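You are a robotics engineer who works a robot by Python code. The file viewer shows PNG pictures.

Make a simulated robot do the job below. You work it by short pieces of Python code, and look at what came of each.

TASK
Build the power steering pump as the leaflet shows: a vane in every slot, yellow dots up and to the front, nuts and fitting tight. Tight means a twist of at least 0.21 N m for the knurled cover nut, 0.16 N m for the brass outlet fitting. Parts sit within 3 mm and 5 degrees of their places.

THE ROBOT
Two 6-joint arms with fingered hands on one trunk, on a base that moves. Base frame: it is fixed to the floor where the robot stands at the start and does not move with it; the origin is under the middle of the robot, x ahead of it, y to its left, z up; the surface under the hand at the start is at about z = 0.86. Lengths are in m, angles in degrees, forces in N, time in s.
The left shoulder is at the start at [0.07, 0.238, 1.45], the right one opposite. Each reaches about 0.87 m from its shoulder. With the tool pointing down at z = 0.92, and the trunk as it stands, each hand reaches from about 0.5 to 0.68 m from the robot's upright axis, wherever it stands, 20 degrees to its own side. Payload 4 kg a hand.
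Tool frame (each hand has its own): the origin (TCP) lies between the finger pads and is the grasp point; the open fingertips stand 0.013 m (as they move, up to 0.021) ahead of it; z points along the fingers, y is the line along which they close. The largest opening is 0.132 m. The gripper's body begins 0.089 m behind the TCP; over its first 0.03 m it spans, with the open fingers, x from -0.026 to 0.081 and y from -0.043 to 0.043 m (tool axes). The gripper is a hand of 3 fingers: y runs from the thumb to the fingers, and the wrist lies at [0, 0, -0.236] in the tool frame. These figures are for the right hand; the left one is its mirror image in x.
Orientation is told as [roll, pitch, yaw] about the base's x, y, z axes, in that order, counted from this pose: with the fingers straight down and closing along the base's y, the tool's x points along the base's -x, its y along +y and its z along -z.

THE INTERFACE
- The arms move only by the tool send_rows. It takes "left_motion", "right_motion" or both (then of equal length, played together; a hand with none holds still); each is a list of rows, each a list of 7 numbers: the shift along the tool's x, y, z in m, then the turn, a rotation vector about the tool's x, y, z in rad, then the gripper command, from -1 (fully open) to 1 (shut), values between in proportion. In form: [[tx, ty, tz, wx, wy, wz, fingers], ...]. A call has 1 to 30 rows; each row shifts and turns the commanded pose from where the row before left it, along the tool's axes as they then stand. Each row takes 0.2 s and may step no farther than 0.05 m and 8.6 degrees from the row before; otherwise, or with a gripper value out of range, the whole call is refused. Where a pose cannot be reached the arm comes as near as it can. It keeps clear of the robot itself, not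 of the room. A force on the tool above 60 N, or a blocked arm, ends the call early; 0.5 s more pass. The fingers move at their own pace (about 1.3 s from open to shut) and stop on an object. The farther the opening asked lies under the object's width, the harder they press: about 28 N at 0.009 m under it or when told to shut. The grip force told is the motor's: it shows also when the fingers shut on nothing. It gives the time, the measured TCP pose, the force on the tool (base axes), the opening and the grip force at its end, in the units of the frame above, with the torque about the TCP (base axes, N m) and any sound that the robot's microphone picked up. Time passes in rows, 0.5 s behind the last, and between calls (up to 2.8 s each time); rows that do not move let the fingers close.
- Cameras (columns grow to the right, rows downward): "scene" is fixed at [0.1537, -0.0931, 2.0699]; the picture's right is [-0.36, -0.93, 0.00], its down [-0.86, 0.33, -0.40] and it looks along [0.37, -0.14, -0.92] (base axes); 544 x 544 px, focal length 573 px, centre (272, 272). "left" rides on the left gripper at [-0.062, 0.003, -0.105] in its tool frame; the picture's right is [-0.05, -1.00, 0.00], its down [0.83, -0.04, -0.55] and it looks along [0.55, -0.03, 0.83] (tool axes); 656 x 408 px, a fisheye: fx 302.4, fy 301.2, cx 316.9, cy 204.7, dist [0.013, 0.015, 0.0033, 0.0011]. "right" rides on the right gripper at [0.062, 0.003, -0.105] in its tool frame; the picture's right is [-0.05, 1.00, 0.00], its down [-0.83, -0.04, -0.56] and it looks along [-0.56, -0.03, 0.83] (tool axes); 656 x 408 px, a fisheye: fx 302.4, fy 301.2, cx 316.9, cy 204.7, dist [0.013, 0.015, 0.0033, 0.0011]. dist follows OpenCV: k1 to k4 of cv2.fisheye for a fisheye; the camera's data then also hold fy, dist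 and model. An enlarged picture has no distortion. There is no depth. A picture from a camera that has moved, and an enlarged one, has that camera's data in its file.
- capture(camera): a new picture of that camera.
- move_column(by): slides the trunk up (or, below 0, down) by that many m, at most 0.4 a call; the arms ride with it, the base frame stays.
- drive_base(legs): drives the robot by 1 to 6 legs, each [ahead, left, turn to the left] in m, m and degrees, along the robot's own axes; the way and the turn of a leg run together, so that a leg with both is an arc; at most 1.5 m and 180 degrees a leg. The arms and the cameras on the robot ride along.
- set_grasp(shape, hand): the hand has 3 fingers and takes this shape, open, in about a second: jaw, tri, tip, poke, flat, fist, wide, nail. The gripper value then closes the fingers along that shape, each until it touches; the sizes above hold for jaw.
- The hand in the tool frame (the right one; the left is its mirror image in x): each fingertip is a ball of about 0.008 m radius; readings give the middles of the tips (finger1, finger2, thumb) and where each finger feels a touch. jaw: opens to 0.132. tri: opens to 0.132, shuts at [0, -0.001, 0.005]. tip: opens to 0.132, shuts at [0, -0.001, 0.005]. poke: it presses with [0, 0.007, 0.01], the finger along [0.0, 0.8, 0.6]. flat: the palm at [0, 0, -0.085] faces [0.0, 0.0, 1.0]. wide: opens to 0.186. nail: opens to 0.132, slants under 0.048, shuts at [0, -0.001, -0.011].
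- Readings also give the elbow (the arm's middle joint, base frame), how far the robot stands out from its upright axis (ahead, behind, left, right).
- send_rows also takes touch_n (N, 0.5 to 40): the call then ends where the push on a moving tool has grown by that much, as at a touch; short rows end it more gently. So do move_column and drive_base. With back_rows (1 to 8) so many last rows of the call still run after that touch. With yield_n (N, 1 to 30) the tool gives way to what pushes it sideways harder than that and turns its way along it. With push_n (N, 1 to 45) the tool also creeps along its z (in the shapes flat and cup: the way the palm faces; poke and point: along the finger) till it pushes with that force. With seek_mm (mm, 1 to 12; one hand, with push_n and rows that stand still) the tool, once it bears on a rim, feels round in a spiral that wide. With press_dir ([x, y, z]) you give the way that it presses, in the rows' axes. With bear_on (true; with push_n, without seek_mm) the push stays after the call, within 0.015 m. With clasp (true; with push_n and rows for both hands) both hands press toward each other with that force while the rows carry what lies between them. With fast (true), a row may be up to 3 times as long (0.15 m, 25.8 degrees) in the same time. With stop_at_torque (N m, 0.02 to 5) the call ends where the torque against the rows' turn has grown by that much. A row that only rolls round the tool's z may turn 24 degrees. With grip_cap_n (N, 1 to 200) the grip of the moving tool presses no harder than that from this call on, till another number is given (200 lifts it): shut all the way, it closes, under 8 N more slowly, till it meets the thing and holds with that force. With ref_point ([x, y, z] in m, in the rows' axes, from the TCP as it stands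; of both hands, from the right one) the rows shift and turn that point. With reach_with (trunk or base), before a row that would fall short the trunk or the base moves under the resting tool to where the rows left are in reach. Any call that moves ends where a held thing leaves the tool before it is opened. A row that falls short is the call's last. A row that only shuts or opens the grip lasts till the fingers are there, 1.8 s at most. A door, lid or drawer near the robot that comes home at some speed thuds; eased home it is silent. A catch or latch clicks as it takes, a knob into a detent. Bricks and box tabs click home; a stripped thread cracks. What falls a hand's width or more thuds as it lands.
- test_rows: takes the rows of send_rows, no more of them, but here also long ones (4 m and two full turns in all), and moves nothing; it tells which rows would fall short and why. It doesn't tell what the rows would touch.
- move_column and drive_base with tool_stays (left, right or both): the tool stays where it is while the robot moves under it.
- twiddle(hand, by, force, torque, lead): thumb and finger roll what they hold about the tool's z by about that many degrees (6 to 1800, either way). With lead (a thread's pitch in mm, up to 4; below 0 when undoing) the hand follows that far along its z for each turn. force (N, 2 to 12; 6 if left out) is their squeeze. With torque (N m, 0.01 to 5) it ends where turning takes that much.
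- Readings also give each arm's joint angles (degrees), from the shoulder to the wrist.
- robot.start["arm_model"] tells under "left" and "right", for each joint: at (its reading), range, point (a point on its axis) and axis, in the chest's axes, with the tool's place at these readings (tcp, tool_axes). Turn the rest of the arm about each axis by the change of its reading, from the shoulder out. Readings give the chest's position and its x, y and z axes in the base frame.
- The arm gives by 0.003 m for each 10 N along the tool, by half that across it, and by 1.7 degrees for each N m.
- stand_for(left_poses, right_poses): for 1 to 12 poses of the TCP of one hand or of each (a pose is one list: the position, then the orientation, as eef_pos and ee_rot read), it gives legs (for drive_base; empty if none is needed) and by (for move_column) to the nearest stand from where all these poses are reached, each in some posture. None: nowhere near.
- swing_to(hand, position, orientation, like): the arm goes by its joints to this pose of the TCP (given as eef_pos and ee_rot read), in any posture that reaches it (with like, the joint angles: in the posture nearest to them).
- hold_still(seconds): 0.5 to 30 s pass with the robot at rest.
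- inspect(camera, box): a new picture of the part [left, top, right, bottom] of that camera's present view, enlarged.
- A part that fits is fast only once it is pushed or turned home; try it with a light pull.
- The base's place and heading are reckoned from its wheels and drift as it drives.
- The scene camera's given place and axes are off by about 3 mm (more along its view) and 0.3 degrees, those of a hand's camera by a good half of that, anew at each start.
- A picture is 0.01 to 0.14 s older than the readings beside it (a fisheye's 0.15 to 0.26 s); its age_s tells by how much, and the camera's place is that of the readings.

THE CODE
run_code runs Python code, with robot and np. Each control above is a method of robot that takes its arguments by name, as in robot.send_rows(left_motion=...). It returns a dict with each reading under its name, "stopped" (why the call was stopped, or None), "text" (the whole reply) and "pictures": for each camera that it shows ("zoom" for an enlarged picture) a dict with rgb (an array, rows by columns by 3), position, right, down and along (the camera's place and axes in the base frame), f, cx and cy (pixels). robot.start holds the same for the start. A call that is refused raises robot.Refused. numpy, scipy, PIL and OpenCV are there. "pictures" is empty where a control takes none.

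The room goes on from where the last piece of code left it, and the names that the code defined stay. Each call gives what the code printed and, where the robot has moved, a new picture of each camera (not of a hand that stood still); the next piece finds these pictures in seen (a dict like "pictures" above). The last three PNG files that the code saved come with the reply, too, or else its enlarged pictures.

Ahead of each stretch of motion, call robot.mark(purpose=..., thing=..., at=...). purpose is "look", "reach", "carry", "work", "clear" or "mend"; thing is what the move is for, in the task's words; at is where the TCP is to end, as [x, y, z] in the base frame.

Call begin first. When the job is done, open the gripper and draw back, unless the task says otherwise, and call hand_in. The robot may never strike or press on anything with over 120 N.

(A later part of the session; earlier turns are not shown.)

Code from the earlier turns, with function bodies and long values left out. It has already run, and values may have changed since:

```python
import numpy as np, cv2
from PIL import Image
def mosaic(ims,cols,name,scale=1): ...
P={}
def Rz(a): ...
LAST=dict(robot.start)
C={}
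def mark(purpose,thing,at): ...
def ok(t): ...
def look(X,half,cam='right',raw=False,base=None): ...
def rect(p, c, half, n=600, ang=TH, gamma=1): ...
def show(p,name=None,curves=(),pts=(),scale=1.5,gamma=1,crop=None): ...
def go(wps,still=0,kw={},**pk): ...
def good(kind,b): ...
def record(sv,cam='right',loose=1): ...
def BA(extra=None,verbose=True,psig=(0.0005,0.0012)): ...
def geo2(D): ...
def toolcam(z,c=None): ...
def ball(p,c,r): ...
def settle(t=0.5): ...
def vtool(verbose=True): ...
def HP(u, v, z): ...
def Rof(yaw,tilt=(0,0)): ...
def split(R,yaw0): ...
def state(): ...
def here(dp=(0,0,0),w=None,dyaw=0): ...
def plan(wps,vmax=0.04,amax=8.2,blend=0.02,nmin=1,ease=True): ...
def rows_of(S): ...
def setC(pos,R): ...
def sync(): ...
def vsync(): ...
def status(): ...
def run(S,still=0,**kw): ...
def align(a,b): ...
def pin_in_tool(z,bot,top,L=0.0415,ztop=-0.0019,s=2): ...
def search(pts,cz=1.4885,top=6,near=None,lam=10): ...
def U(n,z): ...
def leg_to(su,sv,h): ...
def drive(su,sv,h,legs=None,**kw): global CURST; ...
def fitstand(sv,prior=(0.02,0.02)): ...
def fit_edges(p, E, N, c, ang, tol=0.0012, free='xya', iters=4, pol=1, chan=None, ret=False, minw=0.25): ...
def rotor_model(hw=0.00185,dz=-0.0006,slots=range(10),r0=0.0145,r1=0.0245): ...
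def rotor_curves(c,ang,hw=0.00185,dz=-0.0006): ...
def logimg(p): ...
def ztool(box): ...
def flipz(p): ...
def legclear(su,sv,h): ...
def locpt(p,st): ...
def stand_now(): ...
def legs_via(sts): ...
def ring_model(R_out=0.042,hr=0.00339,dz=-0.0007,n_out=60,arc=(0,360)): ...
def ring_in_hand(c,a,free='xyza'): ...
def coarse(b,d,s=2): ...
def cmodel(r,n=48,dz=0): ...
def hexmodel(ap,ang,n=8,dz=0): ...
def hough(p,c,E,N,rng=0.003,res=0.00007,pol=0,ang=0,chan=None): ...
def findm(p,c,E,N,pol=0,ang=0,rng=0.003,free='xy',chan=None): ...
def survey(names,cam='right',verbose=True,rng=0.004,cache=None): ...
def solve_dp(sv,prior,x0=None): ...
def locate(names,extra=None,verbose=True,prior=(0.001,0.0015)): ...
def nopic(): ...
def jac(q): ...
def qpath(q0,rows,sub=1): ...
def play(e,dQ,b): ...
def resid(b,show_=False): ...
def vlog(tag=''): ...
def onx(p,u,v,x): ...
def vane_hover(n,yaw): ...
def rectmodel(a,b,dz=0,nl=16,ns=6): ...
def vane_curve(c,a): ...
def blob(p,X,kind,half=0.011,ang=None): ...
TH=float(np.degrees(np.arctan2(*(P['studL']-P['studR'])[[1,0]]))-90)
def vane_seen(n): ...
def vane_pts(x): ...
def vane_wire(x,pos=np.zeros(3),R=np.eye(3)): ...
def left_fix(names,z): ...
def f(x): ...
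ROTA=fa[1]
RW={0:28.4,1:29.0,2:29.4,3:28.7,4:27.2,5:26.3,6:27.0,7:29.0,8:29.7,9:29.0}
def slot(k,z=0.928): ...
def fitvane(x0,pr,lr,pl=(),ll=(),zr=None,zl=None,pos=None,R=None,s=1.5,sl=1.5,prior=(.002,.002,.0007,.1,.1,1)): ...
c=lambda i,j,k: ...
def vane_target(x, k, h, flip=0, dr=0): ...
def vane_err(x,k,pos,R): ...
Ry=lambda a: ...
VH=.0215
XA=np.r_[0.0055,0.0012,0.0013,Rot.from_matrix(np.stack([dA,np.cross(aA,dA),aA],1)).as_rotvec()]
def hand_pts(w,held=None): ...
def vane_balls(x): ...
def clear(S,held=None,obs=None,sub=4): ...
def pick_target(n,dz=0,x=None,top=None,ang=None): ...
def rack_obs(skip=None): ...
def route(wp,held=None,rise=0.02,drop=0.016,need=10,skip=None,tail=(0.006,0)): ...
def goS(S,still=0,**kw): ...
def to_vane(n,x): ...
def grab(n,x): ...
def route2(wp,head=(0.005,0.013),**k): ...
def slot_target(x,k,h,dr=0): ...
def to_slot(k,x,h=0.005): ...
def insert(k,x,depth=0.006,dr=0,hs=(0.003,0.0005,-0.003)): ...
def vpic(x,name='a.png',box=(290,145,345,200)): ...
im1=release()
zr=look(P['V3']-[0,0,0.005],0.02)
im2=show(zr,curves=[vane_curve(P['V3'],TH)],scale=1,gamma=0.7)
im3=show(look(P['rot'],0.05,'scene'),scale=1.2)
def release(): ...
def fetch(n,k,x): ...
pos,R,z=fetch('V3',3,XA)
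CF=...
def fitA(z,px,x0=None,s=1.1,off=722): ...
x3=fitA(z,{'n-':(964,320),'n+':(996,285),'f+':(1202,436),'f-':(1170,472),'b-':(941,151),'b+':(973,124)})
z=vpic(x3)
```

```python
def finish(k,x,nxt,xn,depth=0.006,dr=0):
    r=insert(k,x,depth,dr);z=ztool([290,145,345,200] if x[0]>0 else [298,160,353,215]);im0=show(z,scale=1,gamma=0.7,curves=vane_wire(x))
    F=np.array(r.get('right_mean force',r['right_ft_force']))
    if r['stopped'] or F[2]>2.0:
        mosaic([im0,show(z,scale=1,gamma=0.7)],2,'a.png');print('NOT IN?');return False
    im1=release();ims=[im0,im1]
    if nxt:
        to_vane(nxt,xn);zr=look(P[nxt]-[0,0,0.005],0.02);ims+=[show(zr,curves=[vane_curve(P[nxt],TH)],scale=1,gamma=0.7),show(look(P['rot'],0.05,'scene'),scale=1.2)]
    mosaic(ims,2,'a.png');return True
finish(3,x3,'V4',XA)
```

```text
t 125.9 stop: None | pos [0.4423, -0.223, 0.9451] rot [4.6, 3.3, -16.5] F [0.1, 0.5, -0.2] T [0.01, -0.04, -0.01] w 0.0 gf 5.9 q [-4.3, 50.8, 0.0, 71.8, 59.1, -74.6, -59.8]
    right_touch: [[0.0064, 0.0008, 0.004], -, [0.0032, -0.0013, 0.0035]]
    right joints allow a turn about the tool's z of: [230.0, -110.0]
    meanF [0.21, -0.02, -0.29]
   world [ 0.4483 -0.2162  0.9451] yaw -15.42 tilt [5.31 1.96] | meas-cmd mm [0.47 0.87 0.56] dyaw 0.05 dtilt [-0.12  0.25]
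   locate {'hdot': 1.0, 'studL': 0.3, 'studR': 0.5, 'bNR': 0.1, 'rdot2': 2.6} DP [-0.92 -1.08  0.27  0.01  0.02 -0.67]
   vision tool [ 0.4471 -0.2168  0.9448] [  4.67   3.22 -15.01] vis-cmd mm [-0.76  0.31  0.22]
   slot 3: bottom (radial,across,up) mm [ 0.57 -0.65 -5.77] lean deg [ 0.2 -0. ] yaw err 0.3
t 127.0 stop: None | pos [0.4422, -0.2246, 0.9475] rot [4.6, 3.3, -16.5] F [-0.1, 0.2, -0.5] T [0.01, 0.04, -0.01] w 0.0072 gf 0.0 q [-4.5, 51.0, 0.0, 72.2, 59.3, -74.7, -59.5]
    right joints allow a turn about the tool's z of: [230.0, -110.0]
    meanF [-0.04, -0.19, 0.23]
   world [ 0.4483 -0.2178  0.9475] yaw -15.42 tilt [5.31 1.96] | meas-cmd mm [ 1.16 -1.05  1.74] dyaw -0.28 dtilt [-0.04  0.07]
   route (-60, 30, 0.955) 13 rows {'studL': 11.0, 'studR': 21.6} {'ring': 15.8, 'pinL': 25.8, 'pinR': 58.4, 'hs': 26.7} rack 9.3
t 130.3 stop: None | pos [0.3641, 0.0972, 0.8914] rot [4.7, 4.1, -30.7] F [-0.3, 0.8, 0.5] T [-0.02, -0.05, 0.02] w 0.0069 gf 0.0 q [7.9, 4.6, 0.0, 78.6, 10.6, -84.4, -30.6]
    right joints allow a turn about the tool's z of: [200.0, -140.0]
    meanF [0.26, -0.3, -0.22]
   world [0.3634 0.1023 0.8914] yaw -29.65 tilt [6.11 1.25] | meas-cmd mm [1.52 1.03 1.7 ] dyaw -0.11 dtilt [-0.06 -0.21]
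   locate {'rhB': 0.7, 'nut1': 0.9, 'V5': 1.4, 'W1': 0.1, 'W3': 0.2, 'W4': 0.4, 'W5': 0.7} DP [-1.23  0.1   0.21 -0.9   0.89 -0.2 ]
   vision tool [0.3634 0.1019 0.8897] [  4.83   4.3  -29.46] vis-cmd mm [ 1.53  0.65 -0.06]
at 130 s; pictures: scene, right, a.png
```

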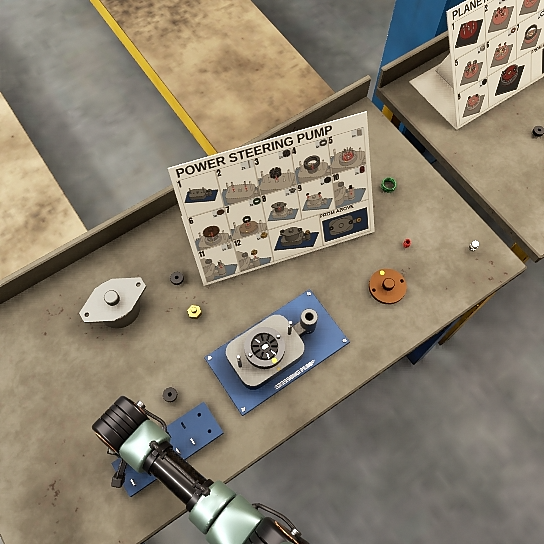

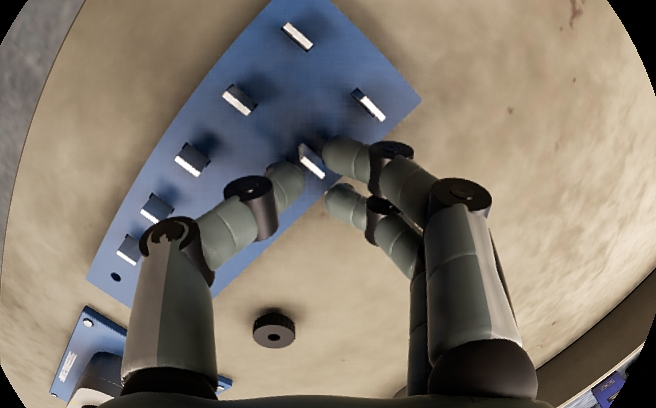

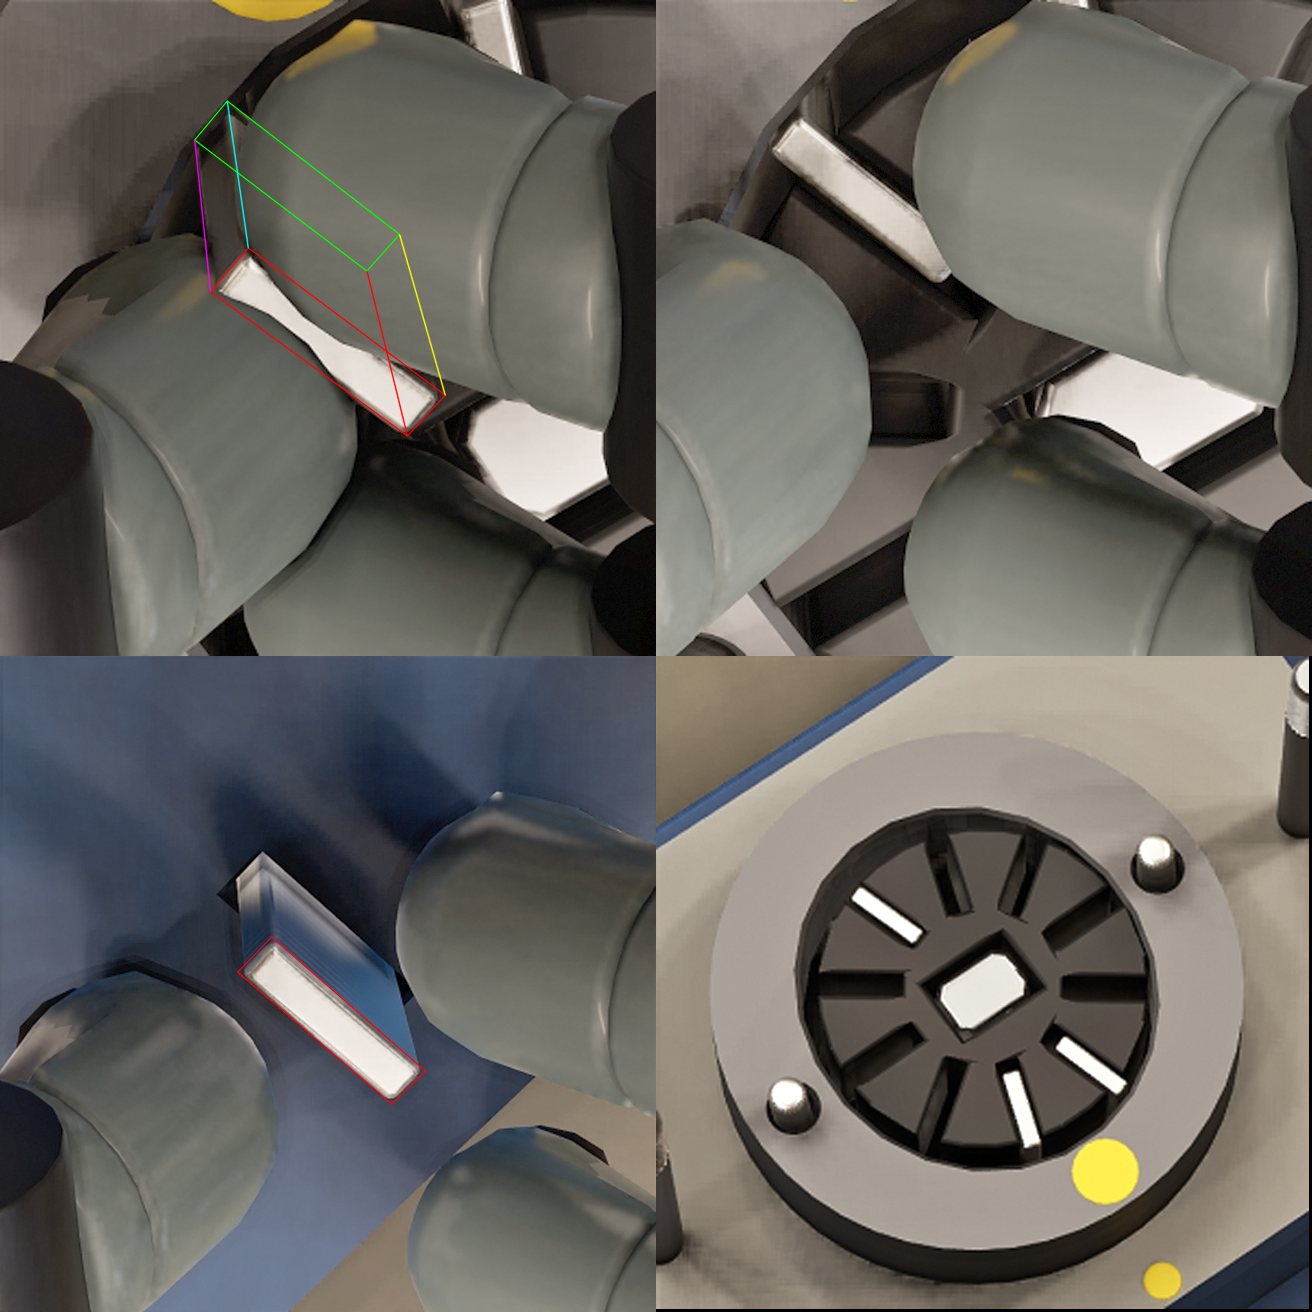

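```python
DONE=[8,2,3]
def rotor_check():
    zs=look(P['rot'],0.05,'scene')
    E_,N_=rotor_model(hw=0.00245,dz=0,slots=[k for k in range(10) if k not in DONE],r0=0.016,r1=0.024)
    f=fit_edges(logimg(zs),E_,N_,P['rot'],ROTA,tol=0.0008,pol=1)
    d=blob(zs,P['rdot2'],'dot');h=blob(look(P['hdot'],0.02,'scene'),P['hdot'],'dot')
    print('   rotor off',((f[0]-P['rot'])*1000).round(2)[:2],'dang %.2f'%(f[1]-ROTA),'fit',round(f[3],2),'| ring dot',((d[0]-P['rdot2'])*1000).round(2)[:2],'hdot',((h[0]-P['hdot'])*1000).round(2)[:2])
    return zs,f
zs,f=rotor_check();show(zs,'b.png',curves=rotor_curves(f[0],f[1],hw=.00245,dz=0),scale=1.5,gamma=.6)
pos,R,z=fetch('V4',7,XA)
```

```text
rotor off [-0.35  0.2 ] dang 0.86 fit 0.5 | ring dot [ 0.02 -0.  ] hdot [-0.3  -0.29]
t 131.3 stop: None | pos [0.3633, 0.095, 0.8882] rot [4.2, 4.2, -30.8] F [0.7, -0.9, 1.7] T [-0.01, -0.01, -0.01] w 0.0 gf 6.5 q [8.0, 4.4, 0.0, 77.9, 10.1, -84.3, -30.6]
    right_touch: [[0.0074, 0.0014, 0.0043], -, [0.0016, -0.0016, 0.0042]]
    right joints allow a turn about the tool's z of: [200.0, -140.0]
    meanF [-0.05, 0.16, 1.73]
   world [0.3626 0.1    0.8882] yaw -29.74 tilt [5.73 1.57] | meas-cmd mm [ 0.76 -1.19  1.5 ] dyaw -0.20 dtilt [-0.44  0.12]
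   tips [[0.0118, 0.0069, 0.0057], [-0.0115, 0.005, 0.0046], [-0.0005, -0.0058, 0.0033]]
   route (-30, 62, 1.012) 12 rows {'studL': 11.6, 'studR': 15.7} {'ring': 42.5, 'pinL': 34.3, 'pinR': 63.3, 'hs': 64.0} rack 16.2
t 134.6 stop: None | pos [0.478, -0.2188, 0.9569] rot [4.5, 4.4, -48.8] F [0.3, -0.1, 0.1] T [0.0, 0.03, 0.0] w 0.0 gf 5.8 q [3.0, 49.1, 0.0, 66.3, 56.7, -75.6, -30.7]
    right_touch: [[0.0067, 0.0014, 0.0045], -, [0.0021, -0.0019, 0.0044]]
    right joints allow a turn about the tool's z of: [200.0, -140.0]
    meanF [0.09, 0.49, -0.43]
   world [ 0.4839 -0.2113  0.9569] yaw -47.76 tilt [ 6.28 -0.36] | meas-cmd mm [-0.92 -0.94  1.62] dyaw -0.20 dtilt [-0.03  0.16]
   locate {'hdot': 0.6, 'bNR': 0.7, 'bFR': 1.7, 'rdot2': 1.4} DP [-0.97  0.45  0.91  2.34  0.17 -1.88]
   vision tool [ 0.4835 -0.2113  0.9552] [  4.57   4.42 -47.53] vis-cmd mm [-1.33 -0.94 -0.08]
[[0.0121, 0.0057, 0.0054], [-0.0126, 0.0038, 0.0055], [-0.0011, -0.0055, 0.0037]]
   slot 7: bottom (radial,across,up) mm [-1.29 -1.03  4.93] lean deg [-0.1  0. ] yaw err -0.1
at 135 s; pictures: scene, right, b.png, a.png
```

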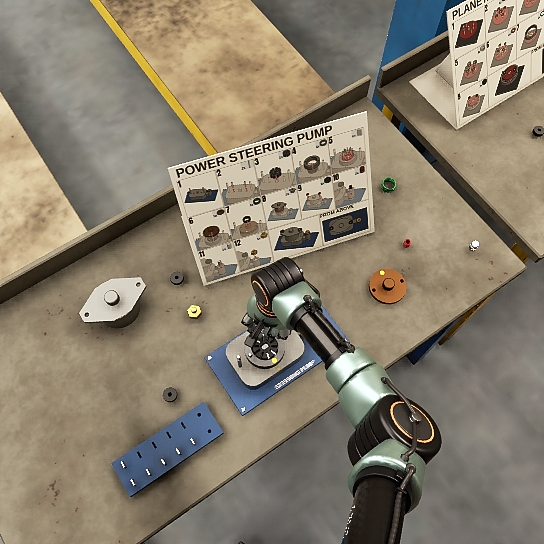

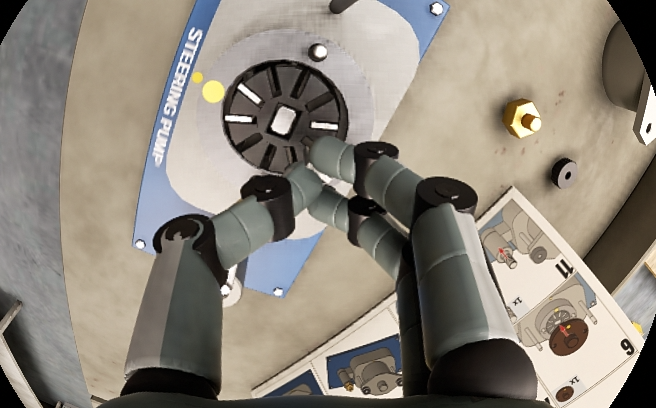

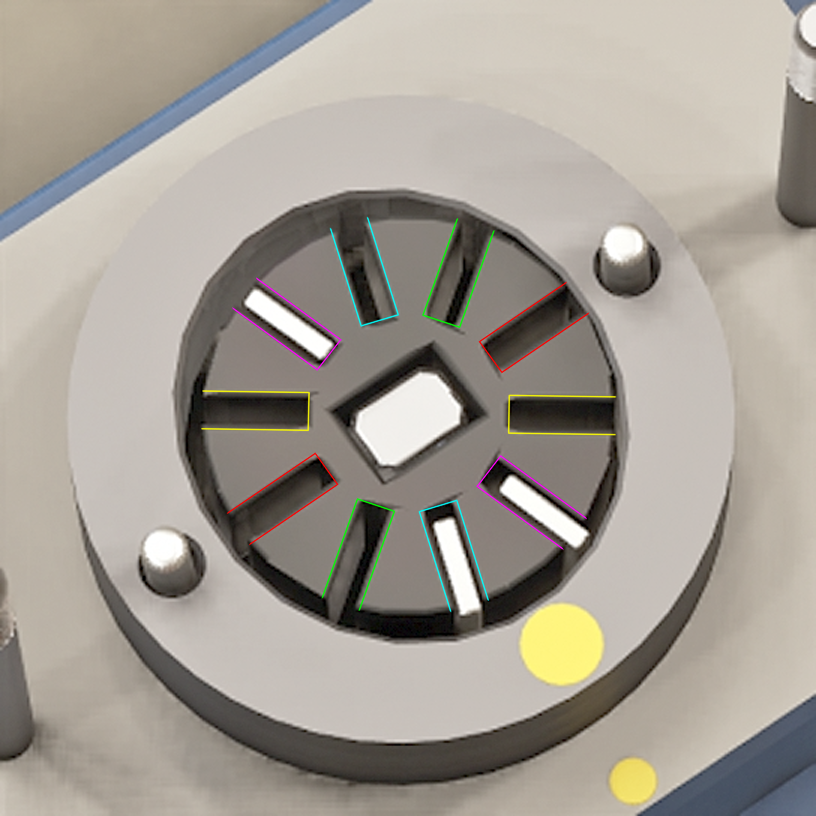

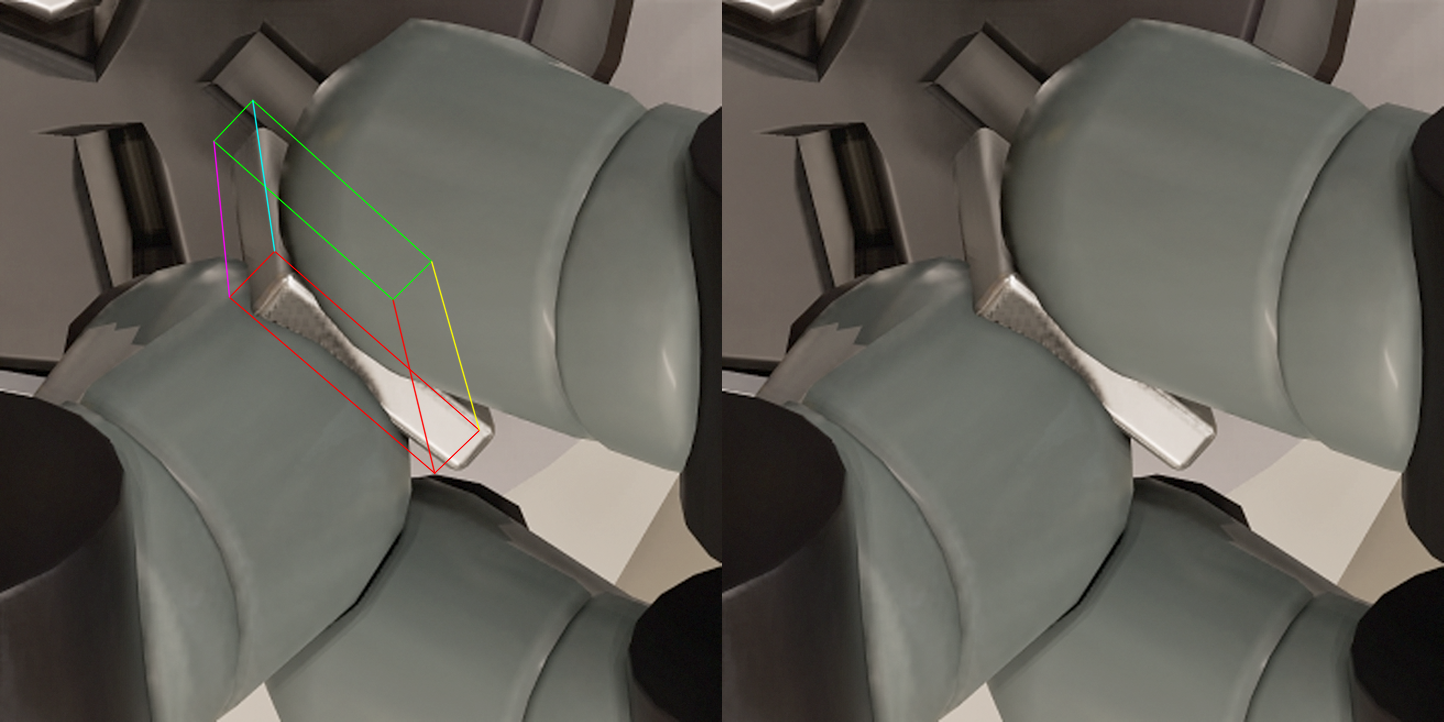

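```python
x7=fitA(z,{'n-':(979,313),'n+':(1012,276),'f+':(1212,431),'f-':(1180,468),'b-':(956,158),'b+':(984,128)})
zr=look(P['rot'],0.04)
E_,N_=rotor_model(hw=0.00245,dz=0,slots=[0,1,2,3,4,5,8,9],r0=0.015,r1=0.024)
f=fit_edges(logimg(zr),E_,N_,P['rot'],ROTA,tol=0.0006,pol=0);print(((f[0]-P['rot'])*1000).round(2),f[1]-ROTA,f[2:])
im=rect(zr,P['rot'],0.036,n=1080,gamma=0.55)
def top_draw(im,curves,c,half,col=(255,0,0)):
    n=im.shape[0]
    for cv_ in curves:
        q=(np.array(cv_)-c)@Rz(TH);px=np.stack([(half-q[:,1])/2/half*n-.5,(half-q[:,0])/2/half*n-.5],1)
        cv2.polylines(im,[(px*16).astype(np.int32)],False,col,1,cv2.LINE_AA,4)
im=np.ascontiguousarray(im)
top_draw(im,rotor_curves(f[0],f[1],hw=.00245,dz=0),P['rot'],0.036)
top_draw(im,[np.array([[RW[k]/1000,s_*.0015,0] for s_ in(-1,1)])@Rz(ROTA+36*k).T+P['rot'] for k in range(10)],P['rot'],0.036,(0,255,0))
Image.fromarray(im).save('b.png')
```

```text
top [4.96 2.03 1.5 ] bot [ 3.1   0.21 22.84] yaw -46.0 axis [-5.  -4.8] dpos [0. 0. 0.] res [-2.1 -0.3 -0.9 -2.   2.7  1.6  0.9  1.9 -1.8  2.2  1.1 -2.9]
[-0.09  0.13  0.  ] 0.11629101217054938 (7.50373378859065e-05, 0.54375)
at 135 s; pictures: b.png
```

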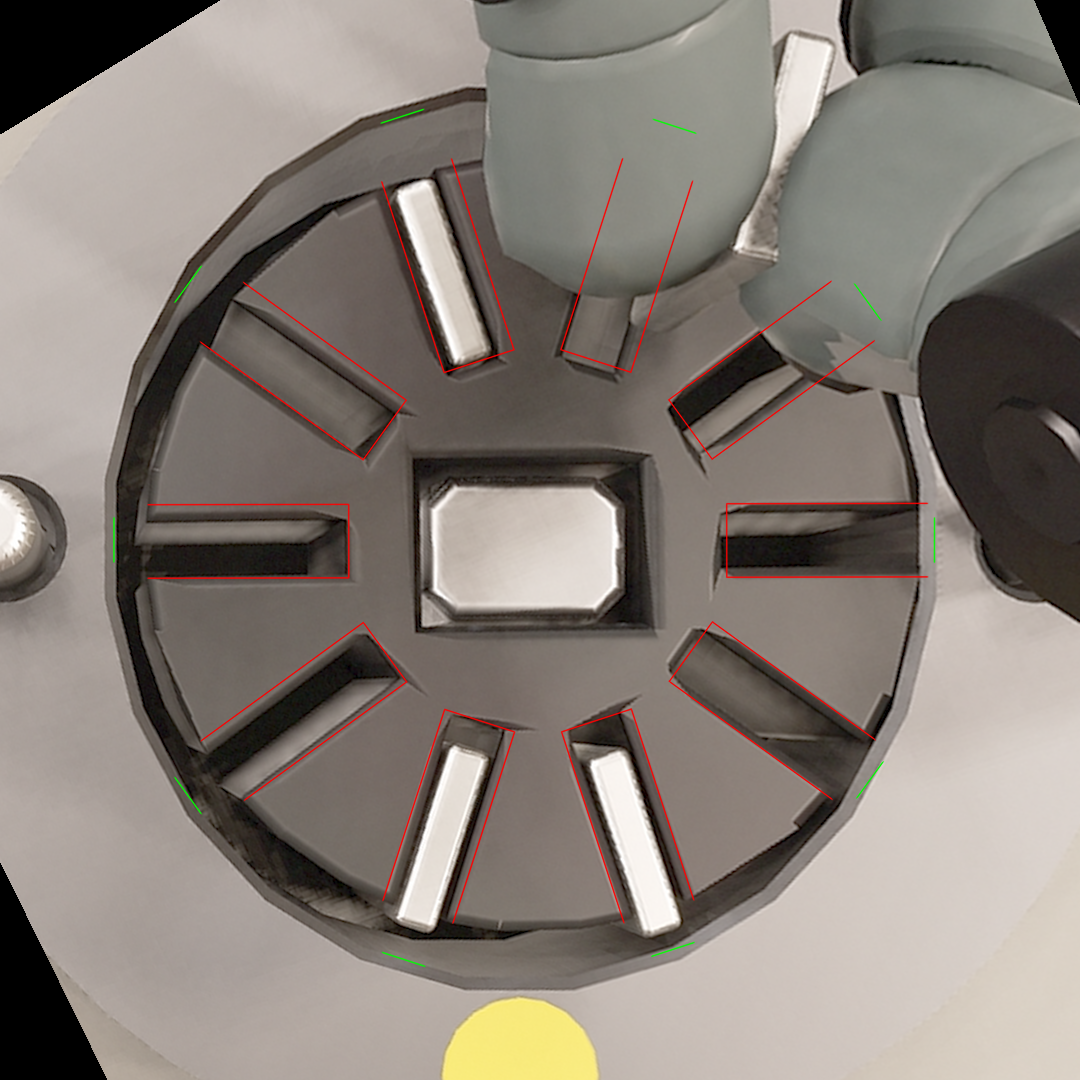

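```python
vane_err(x7,7,pos,R)
if finish(7,x7,'V5',XA): DONE.append(7)
```

```text
slot 7: bottom (radial,across,up) mm [-0.2  -1.    4.75] lean deg [ 0.2 -0.6] yaw err 3.0
t 136.0 stop: None | pos [0.4788, -0.2201, 0.9465] rot [4.7, 4.6, -51.7] F [0.7, 0.2, -0.4] T [0.03, -0.03, 0.0] w 0.0 gf 6.0 q [3.6, 47.9, 0.0, 64.2, 56.1, -74.2, -29.2]
    right_touch: [[0.007, 0.0019, 0.0035], -, [0.0019, -0.0012, 0.0041]]
    right joints allow a turn about the tool's z of: [200.0, -140.0]
    meanF [0.45, 0.12, 0.25]
   world [ 0.4848 -0.2125  0.9465] yaw -50.67 tilt [ 6.54 -0.71] | meas-cmd mm [ 1.16 -1.93  2.11] dyaw 0.04 dtilt [-0.4 -0.1]
   locate {'hdot': 0.5, 'bNR': 0.9, 'bFR': 1.3, 'rdot2': 0.6} DP [-0.33 -0.38 -0.01  1.38 -0.35 -1.85]
   vision tool [ 0.4843 -0.2103  0.945 ] [  4.95   4.7  -50.53] vis-cmd mm [0.73 0.33 0.63]
   slot 7: bottom (radial,across,up) mm [ 0.8   0.34 -5.39] lean deg [ 0.2 -0.1] yaw err -0.0
t 137.1 stop: None | pos [0.4791, -0.2186, 0.9465] rot [4.9, 4.6, -52.0] F [0.4, -0.5, -0.1] T [-0.01, -0.03, 0.0] w 0.0082 gf 0.0 q [3.4, 48.0, 0.0, 64.6, 56.2, -74.3, -28.9]
    right joints allow a turn about the tool's z of: [200.0, -140.0]
    meanF [0.06, -0.14, -0.63]
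   world [ 0.485  -0.211   0.9465] yaw -50.98 tilt [ 6.66 -0.9 ] | meas-cmd mm [ 0.7  -0.76  0.48] dyaw -0.25 dtilt [-0.11 -0.05]
   route (0, 30, 1.012) 14 rows {'studL': 10.8, 'studR': 16.4} {'ring': 53.6, 'pinL': 48.0, 'pinR': 59.5, 'hs': 65.6} rack 14.9
t 140.5 stop: None | pos [0.3542, 0.1287, 0.8909] rot [4.3, 4.6, -31.0] F [0.1, 0.9, 1.4] T [-0.01, 0.0, 0.02] w 0.0076 gf 0.2 q [9.8, 0.1, 0.0, 76.4, 6.2, -84.5, -29.6]
    right joints allow a turn about the tool's z of: [200.0, -140.0]
    meanF [0.3, -0.1, 0.03]
   world [0.3528 0.1335 0.8909] yaw -29.96 tilt [6.02 1.85] | meas-cmd mm [-1.24 -0.78  1.22] dyaw -0.42 dtilt [-0.15  0.39]
   locate {'nut1': 0.4, 'W1': 1.0, 'W2': 0.5, 'W4': 0.3, 'W5': 0.0} DP [ 0.23  0.25  0.44 -0.49  0.98 -0.02]
   vision tool [0.354  0.1343 0.8899] [  4.39   4.66 -29.68] vis-cmd mm [0.01 0.   0.18]
at 141 s; pictures: scene, right, a.png
```

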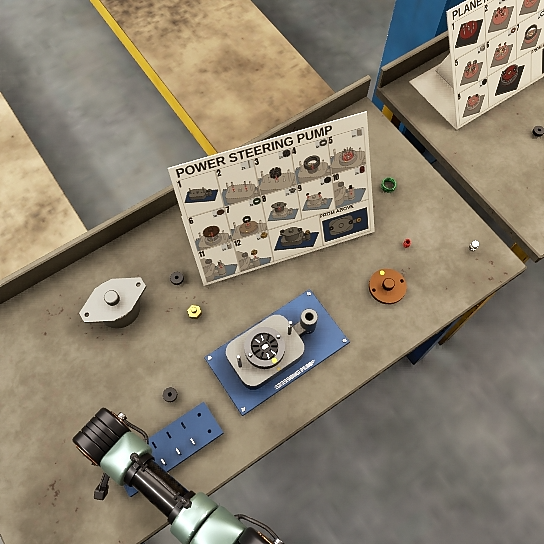

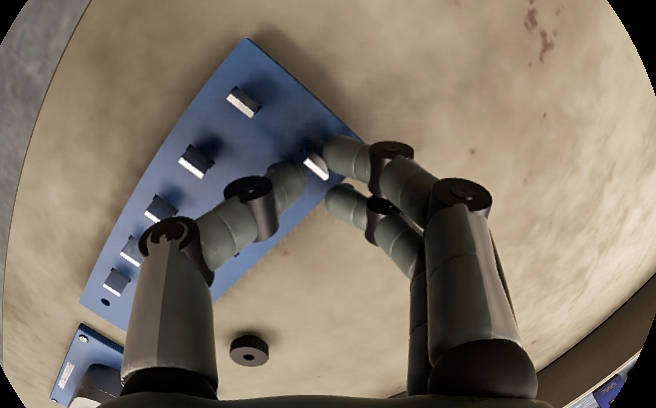

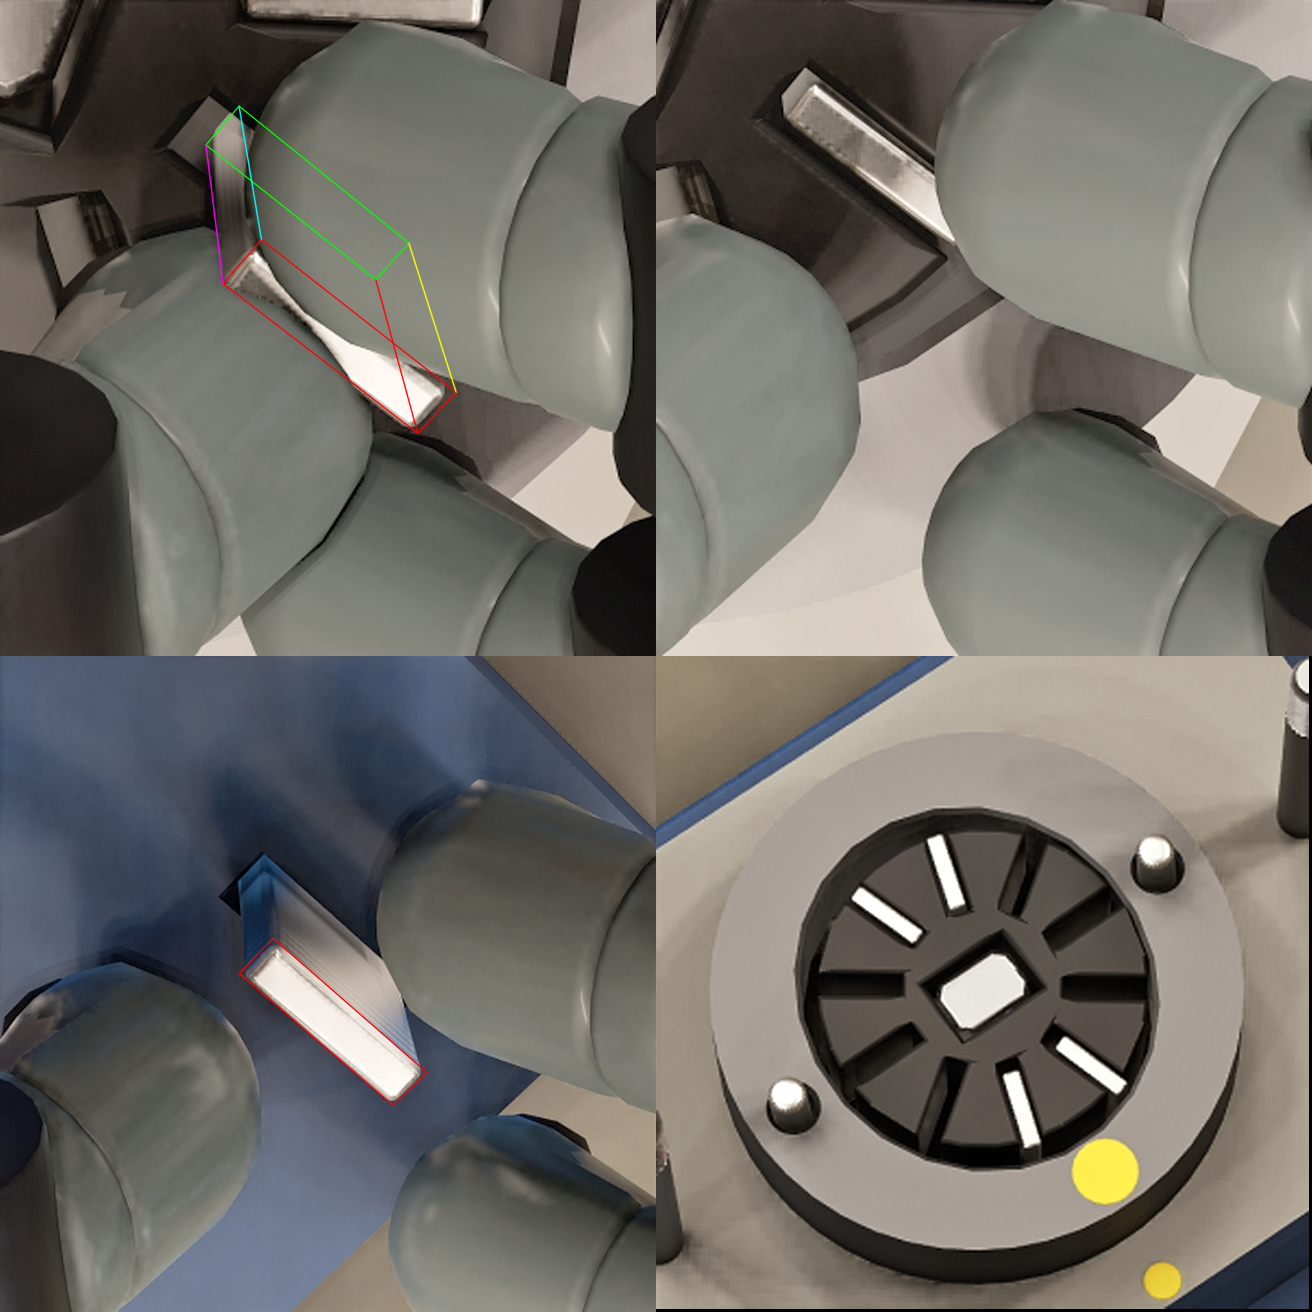

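```python
XA2=(x3+x7+XA)/3;XA2[3:]=(x3[3:]+x7[3:]*1.0+XA[3:]*0.6)/2.6
def fetch(n,k,x,xc=None):
    xc=xc if xc is not None else x
    r=grab(n,x)
    pos,R=to_slot(k,xc);print(LAST['right_fingertips']);z=vpic(xc,box=(290,145,345,200) if x is XA else (298,160,353,215));vane_err(xc,k,pos,R);return pos,R,z
pos,R,z=fetch('V5',6,XA,XA2)
```

```text
t 141.8 stop: None | pos [0.3558, 0.1296, 0.8861] rot [4.7, 4.2, -30.6] F [-0.5, 0.8, -0.5] T [-0.01, -0.02, 0.01] w 0.0001 gf 5.8 q [9.6, 0.0, 0.0, 76.0, 6.0, -83.4, -30.1]
    right_touch: [[0.0069, 0.0021, 0.0038], -, [0.0012, -0.0012, 0.0038]]
    right joints allow a turn about the tool's z of: [200.0, -140.0]
    meanF [-0.35, -0.21, 1.13]
   world [0.3544 0.1345 0.8861] yaw -29.56 tilt [6.16 1.34] | meas-cmd mm [ 0.34  0.16 -0.58] dyaw -0.02 dtilt [-0.01 -0.11]
   tips [[0.0122, 0.0064, 0.0045], [-0.0121, 0.0028, 0.0038], [0.0002, -0.0064, 0.0034]]
   route (-45, 62, 1.0) 13 rows {'studL': 14.3, 'studR': 18.5} {'ring': 35.7, 'pinL': 31.3, 'pinR': 50.5, 'hs': 57.2} rack 24.3
t 145.3 stop: None | pos [0.4699, -0.229, 0.9569] rot [5.0, 4.0, -87.1] F [0.2, -0.6, 0.6] T [-0.05, 0.02, -0.01] w 0.0001 gf 5.6 q [-5.0, 52.3, 0.0, 73.5, 57.5, -69.1, 12.8]
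    right_touch: [[0.007, 0.0024, 0.0039], -, [0.0001, -0.0012, 0.0047]]
    right joints allow a turn about the tool's z of: [160.0, -180.0]
    meanF [0.06, -0.14, -0.1]
   world [ 0.4761 -0.2216  0.9569] yaw -86.06 tilt [ 4.34 -4.7 ] | meas-cmd mm [1.06 0.15 1.49] dyaw 0.21 dtilt [-0.06 -0.2 ]
   locate {'studR': 0.7, 'valve': 0.7, 'bNR': 1.1, 'rdot2': 1.1} DP [ 0.33  1.58  1.82  0.78 -0.61 -0.78]
   vision tool [ 0.4766 -0.2217  0.9555] [  5.11   4.03 -85.85] vis-cmd mm [1.58 0.05 0.09]
[[0.0122, 0.0064, 0.0045], [-0.0121, 0.0028, 0.0038], [0.0002, -0.0064, 0.0034]]
   slot 6: bottom (radial,across,up) mm [1.25 1.13 5.09] lean deg [0.3 0.2] yaw err 0.2
at 145 s; pictures: scene, right, a.png
```

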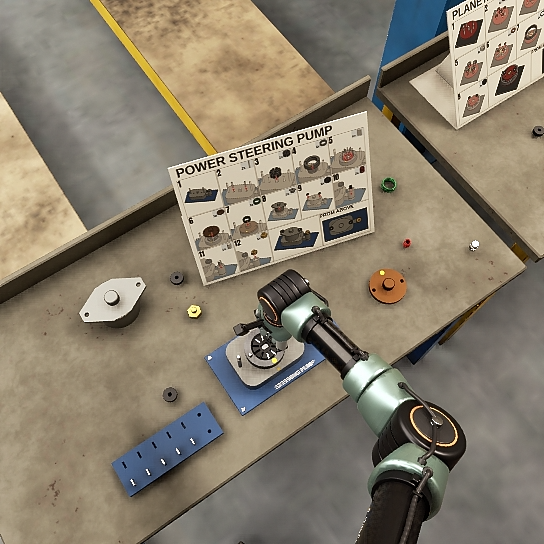

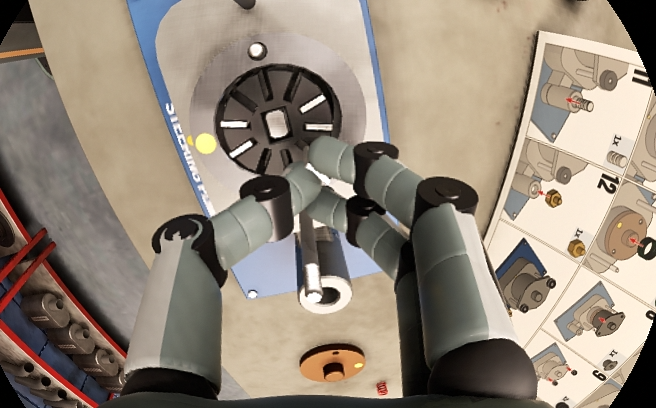

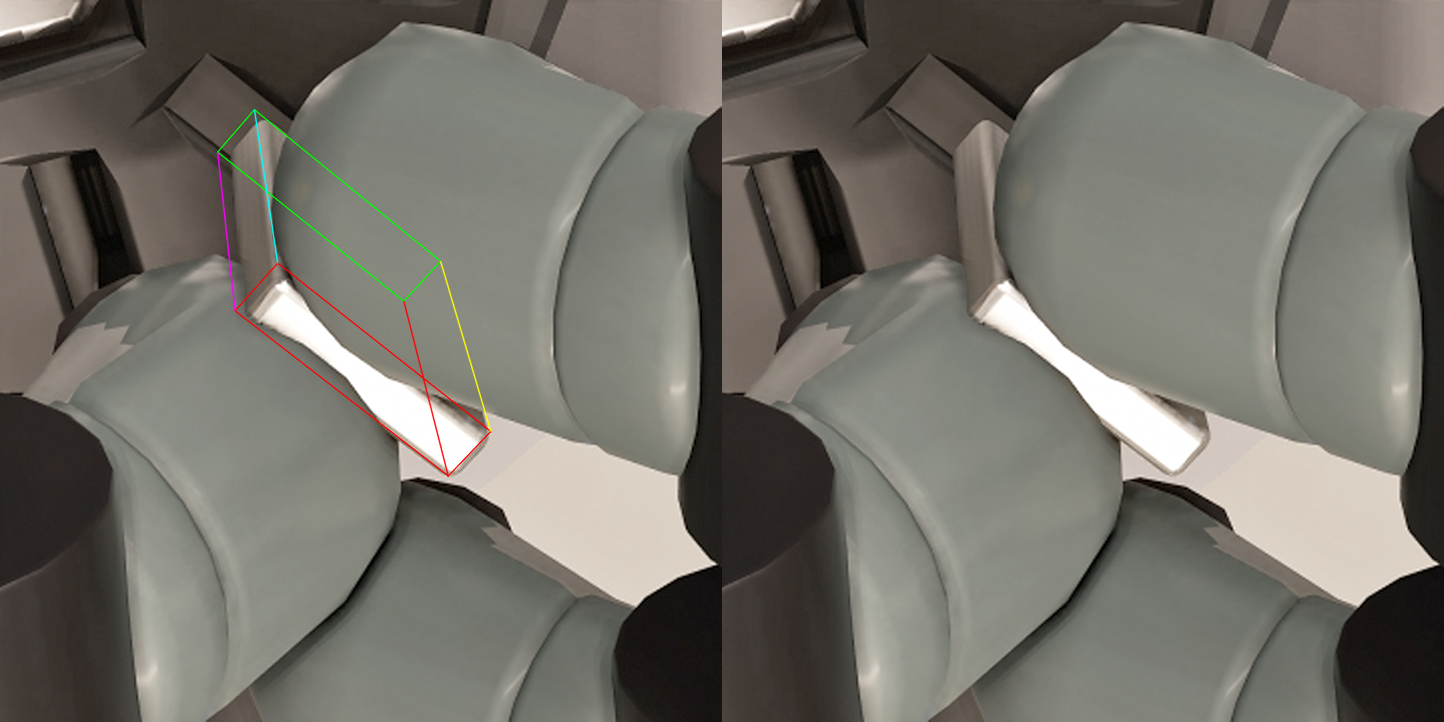

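```python
x6=fitA(z,{'n-':(972,315),'n+':(1005,281),'f+':(1208,434),'f-':(1174,474),'b-':(955,152),'b+':(985,121)})
def rotor_rel(slots,name='b.png'):
    zr=look(P['rot'],0.04)
    E_,N_=rotor_model(hw=0.00245,dz=0,slots=slots,r0=0.015,r1=0.024)
    f=fit_edges(logimg(zr),E_,N_,P['rot'],ROTA,tol=0.0006,pol=0);print('   rotor',((f[0]-P['rot'])*1000).round(2),round(f[1]-ROTA,2),np.round(f[2:],5))
    im=np.ascontiguousarray(rect(zr,P['rot'],0.036,n=1080,gamma=0.55))
    top_draw(im,rotor_curves(P['rot'],ROTA,hw=.00245,dz=0),P['rot'],0.036)
    top_draw(im,[np.array([[RW[k]/1000,s_*.0015,0] for s_ in(-1,1)])@Rz(ROTA+36*k).T+P['rot'] for k in range(10)],P['rot'],0.036,(0,255,0))
    Image.fromarray(im).save(name);return f
f=rotor_rel([0,1,2,3,4,7,8,9]);vane_err(x6,6,pos,R)
```

```text
top [4.82 1.74 1.43] bot [ 3.46  0.25 22.83] yaw -45.9 axis [-3.6 -4. ] dpos [0. 0. 0.] res [-1.5  0.8 -0.3 -2.4  1.5  2.1  0.8  0.1 -1.1  1.9  0.6 -2.3]
   rotor [-0.02 -0.15  0.  ] -0.08 [0.0001 0.4813]
   slot 6: bottom (radial,across,up) mm [1.64 1.42 5.08] lean deg [0.5 1.1] yaw err 0.6
at 145 s; pictures: b.png
```

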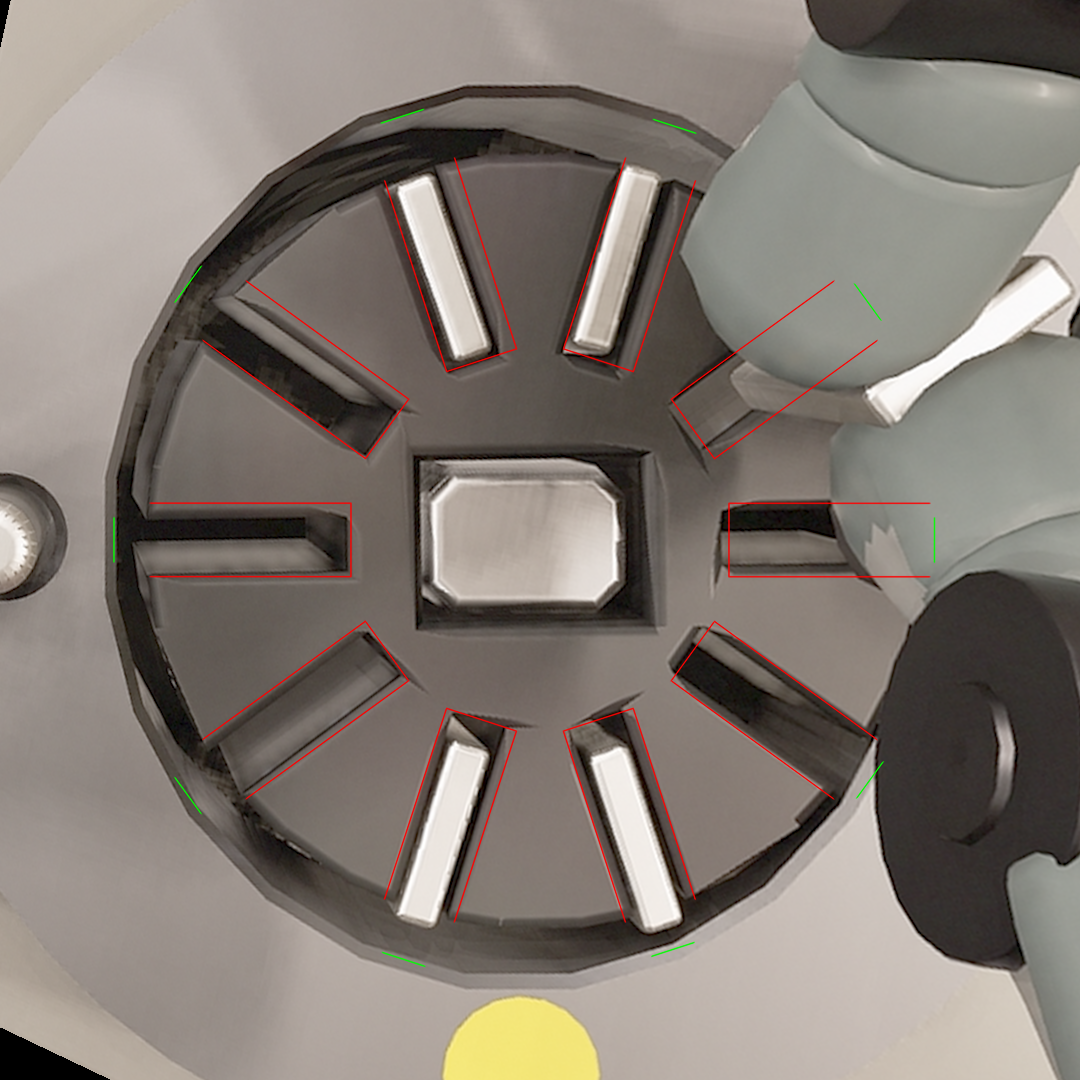

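```python
if finish(6,x6,'W1',XA,dr=-0.0001): DONE.append(6)
```

```text
t 146.7 stop: None | pos [0.4678, -0.2281, 0.9448] rot [3.8, 3.6, -87.8] F [-0.4, 0.0, 0.0] T [0.0, 0.01, -0.02] w 0.0001 gf 5.2 q [-2.7, 50.0, 0.0, 70.7, 55.1, -70.6, 11.6]
    right_touch: [[0.0069, 0.0018, 0.0039], -, [0.0009, -0.0009, 0.0035]]
    right joints allow a turn about the tool's z of: [160.0, -180.0]
    meanF [0.05, 0.1, 0.34]
   world [ 0.4739 -0.2208  0.9448] yaw -86.70 tilt [ 3.82 -3.58] | meas-cmd mm [-0.76  0.69  0.3 ] dyaw -0.05 dtilt [-0.03  0.2 ]
   locate {'studR': 1.0, 'valve': 0.9, 'bNR': 0.6, 'rdot2': 0.6} DP [ 1.03 -0.99  1.11  0.12 -0.26 -0.81]
   vision tool [ 0.474  -0.2209  0.9435] [  3.72   3.58 -86.4 ] vis-cmd mm [-0.72  0.61 -1.02]
   slot 6: bottom (radial,across,up) mm [-1.12 -0.1  -7.03] lean deg [-0.2 -0.2] yaw err 0.1
t 147.8 stop: None | pos [0.4685, -0.229, 0.9456] rot [3.8, 3.6, -87.7] F [0.4, 0.0, -0.6] T [0.02, 0.01, 0.02] w 0.0078 gf 0.1 q [-2.9, 50.2, 0.0, 71.1, 55.2, -70.7, 11.9]
    right joints allow a turn about the tool's z of: [160.0, -180.0]
    meanF [0.24, 0.06, 0.15]
   world [ 0.4747 -0.2217  0.9456] yaw -86.60 tilt [ 3.82 -3.57] | meas-cmd mm [ 0.68 -0.8   1.12] dyaw -0.09 dtilt [ 0.02 -0.08]
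   route (-60, 30, 0.97) 11 rows {'studL': 14.4, 'studR': 20.3} {'ring': 25.4, 'pinL': 25.0, 'pinR': 31.2, 'hs': 30.6} rack 9.2
t 150.5 stop: None | pos [0.3463, -0.012, 0.8915] rot [4.4, 4.0, -30.9] F [0.2, -0.3, -0.4] T [0.02, -0.01, -0.01] w 0.0094 gf 0.1 q [-4.5, 19.2, 0.0, 89.3, 25.0, -82.9, -30.0]
    right joints allow a turn about the tool's z of: [200.0, -140.0]
    meanF [-0.03, 0.11, -0.24]
   world [ 0.3479 -0.0073  0.8915] yaw -29.84 tilt [5.8  1.29] | meas-cmd mm [ 1.49 -0.21  1.98] dyaw -0.30 dtilt [-0.36 -0.16]
   locate {'rhA': 0.4, 'W2': 1.0, 'W3': 0.5} DP [-0.76  0.64  0.51 -0.01  0.3  -0.62]
   vision tool [ 0.3472 -0.0071  0.8906] [  4.61   4.18 -29.6 ] vis-cmd mm [ 0.82 -0.05  1.06]
at 151 s; pictures: scene, right, a.png
```

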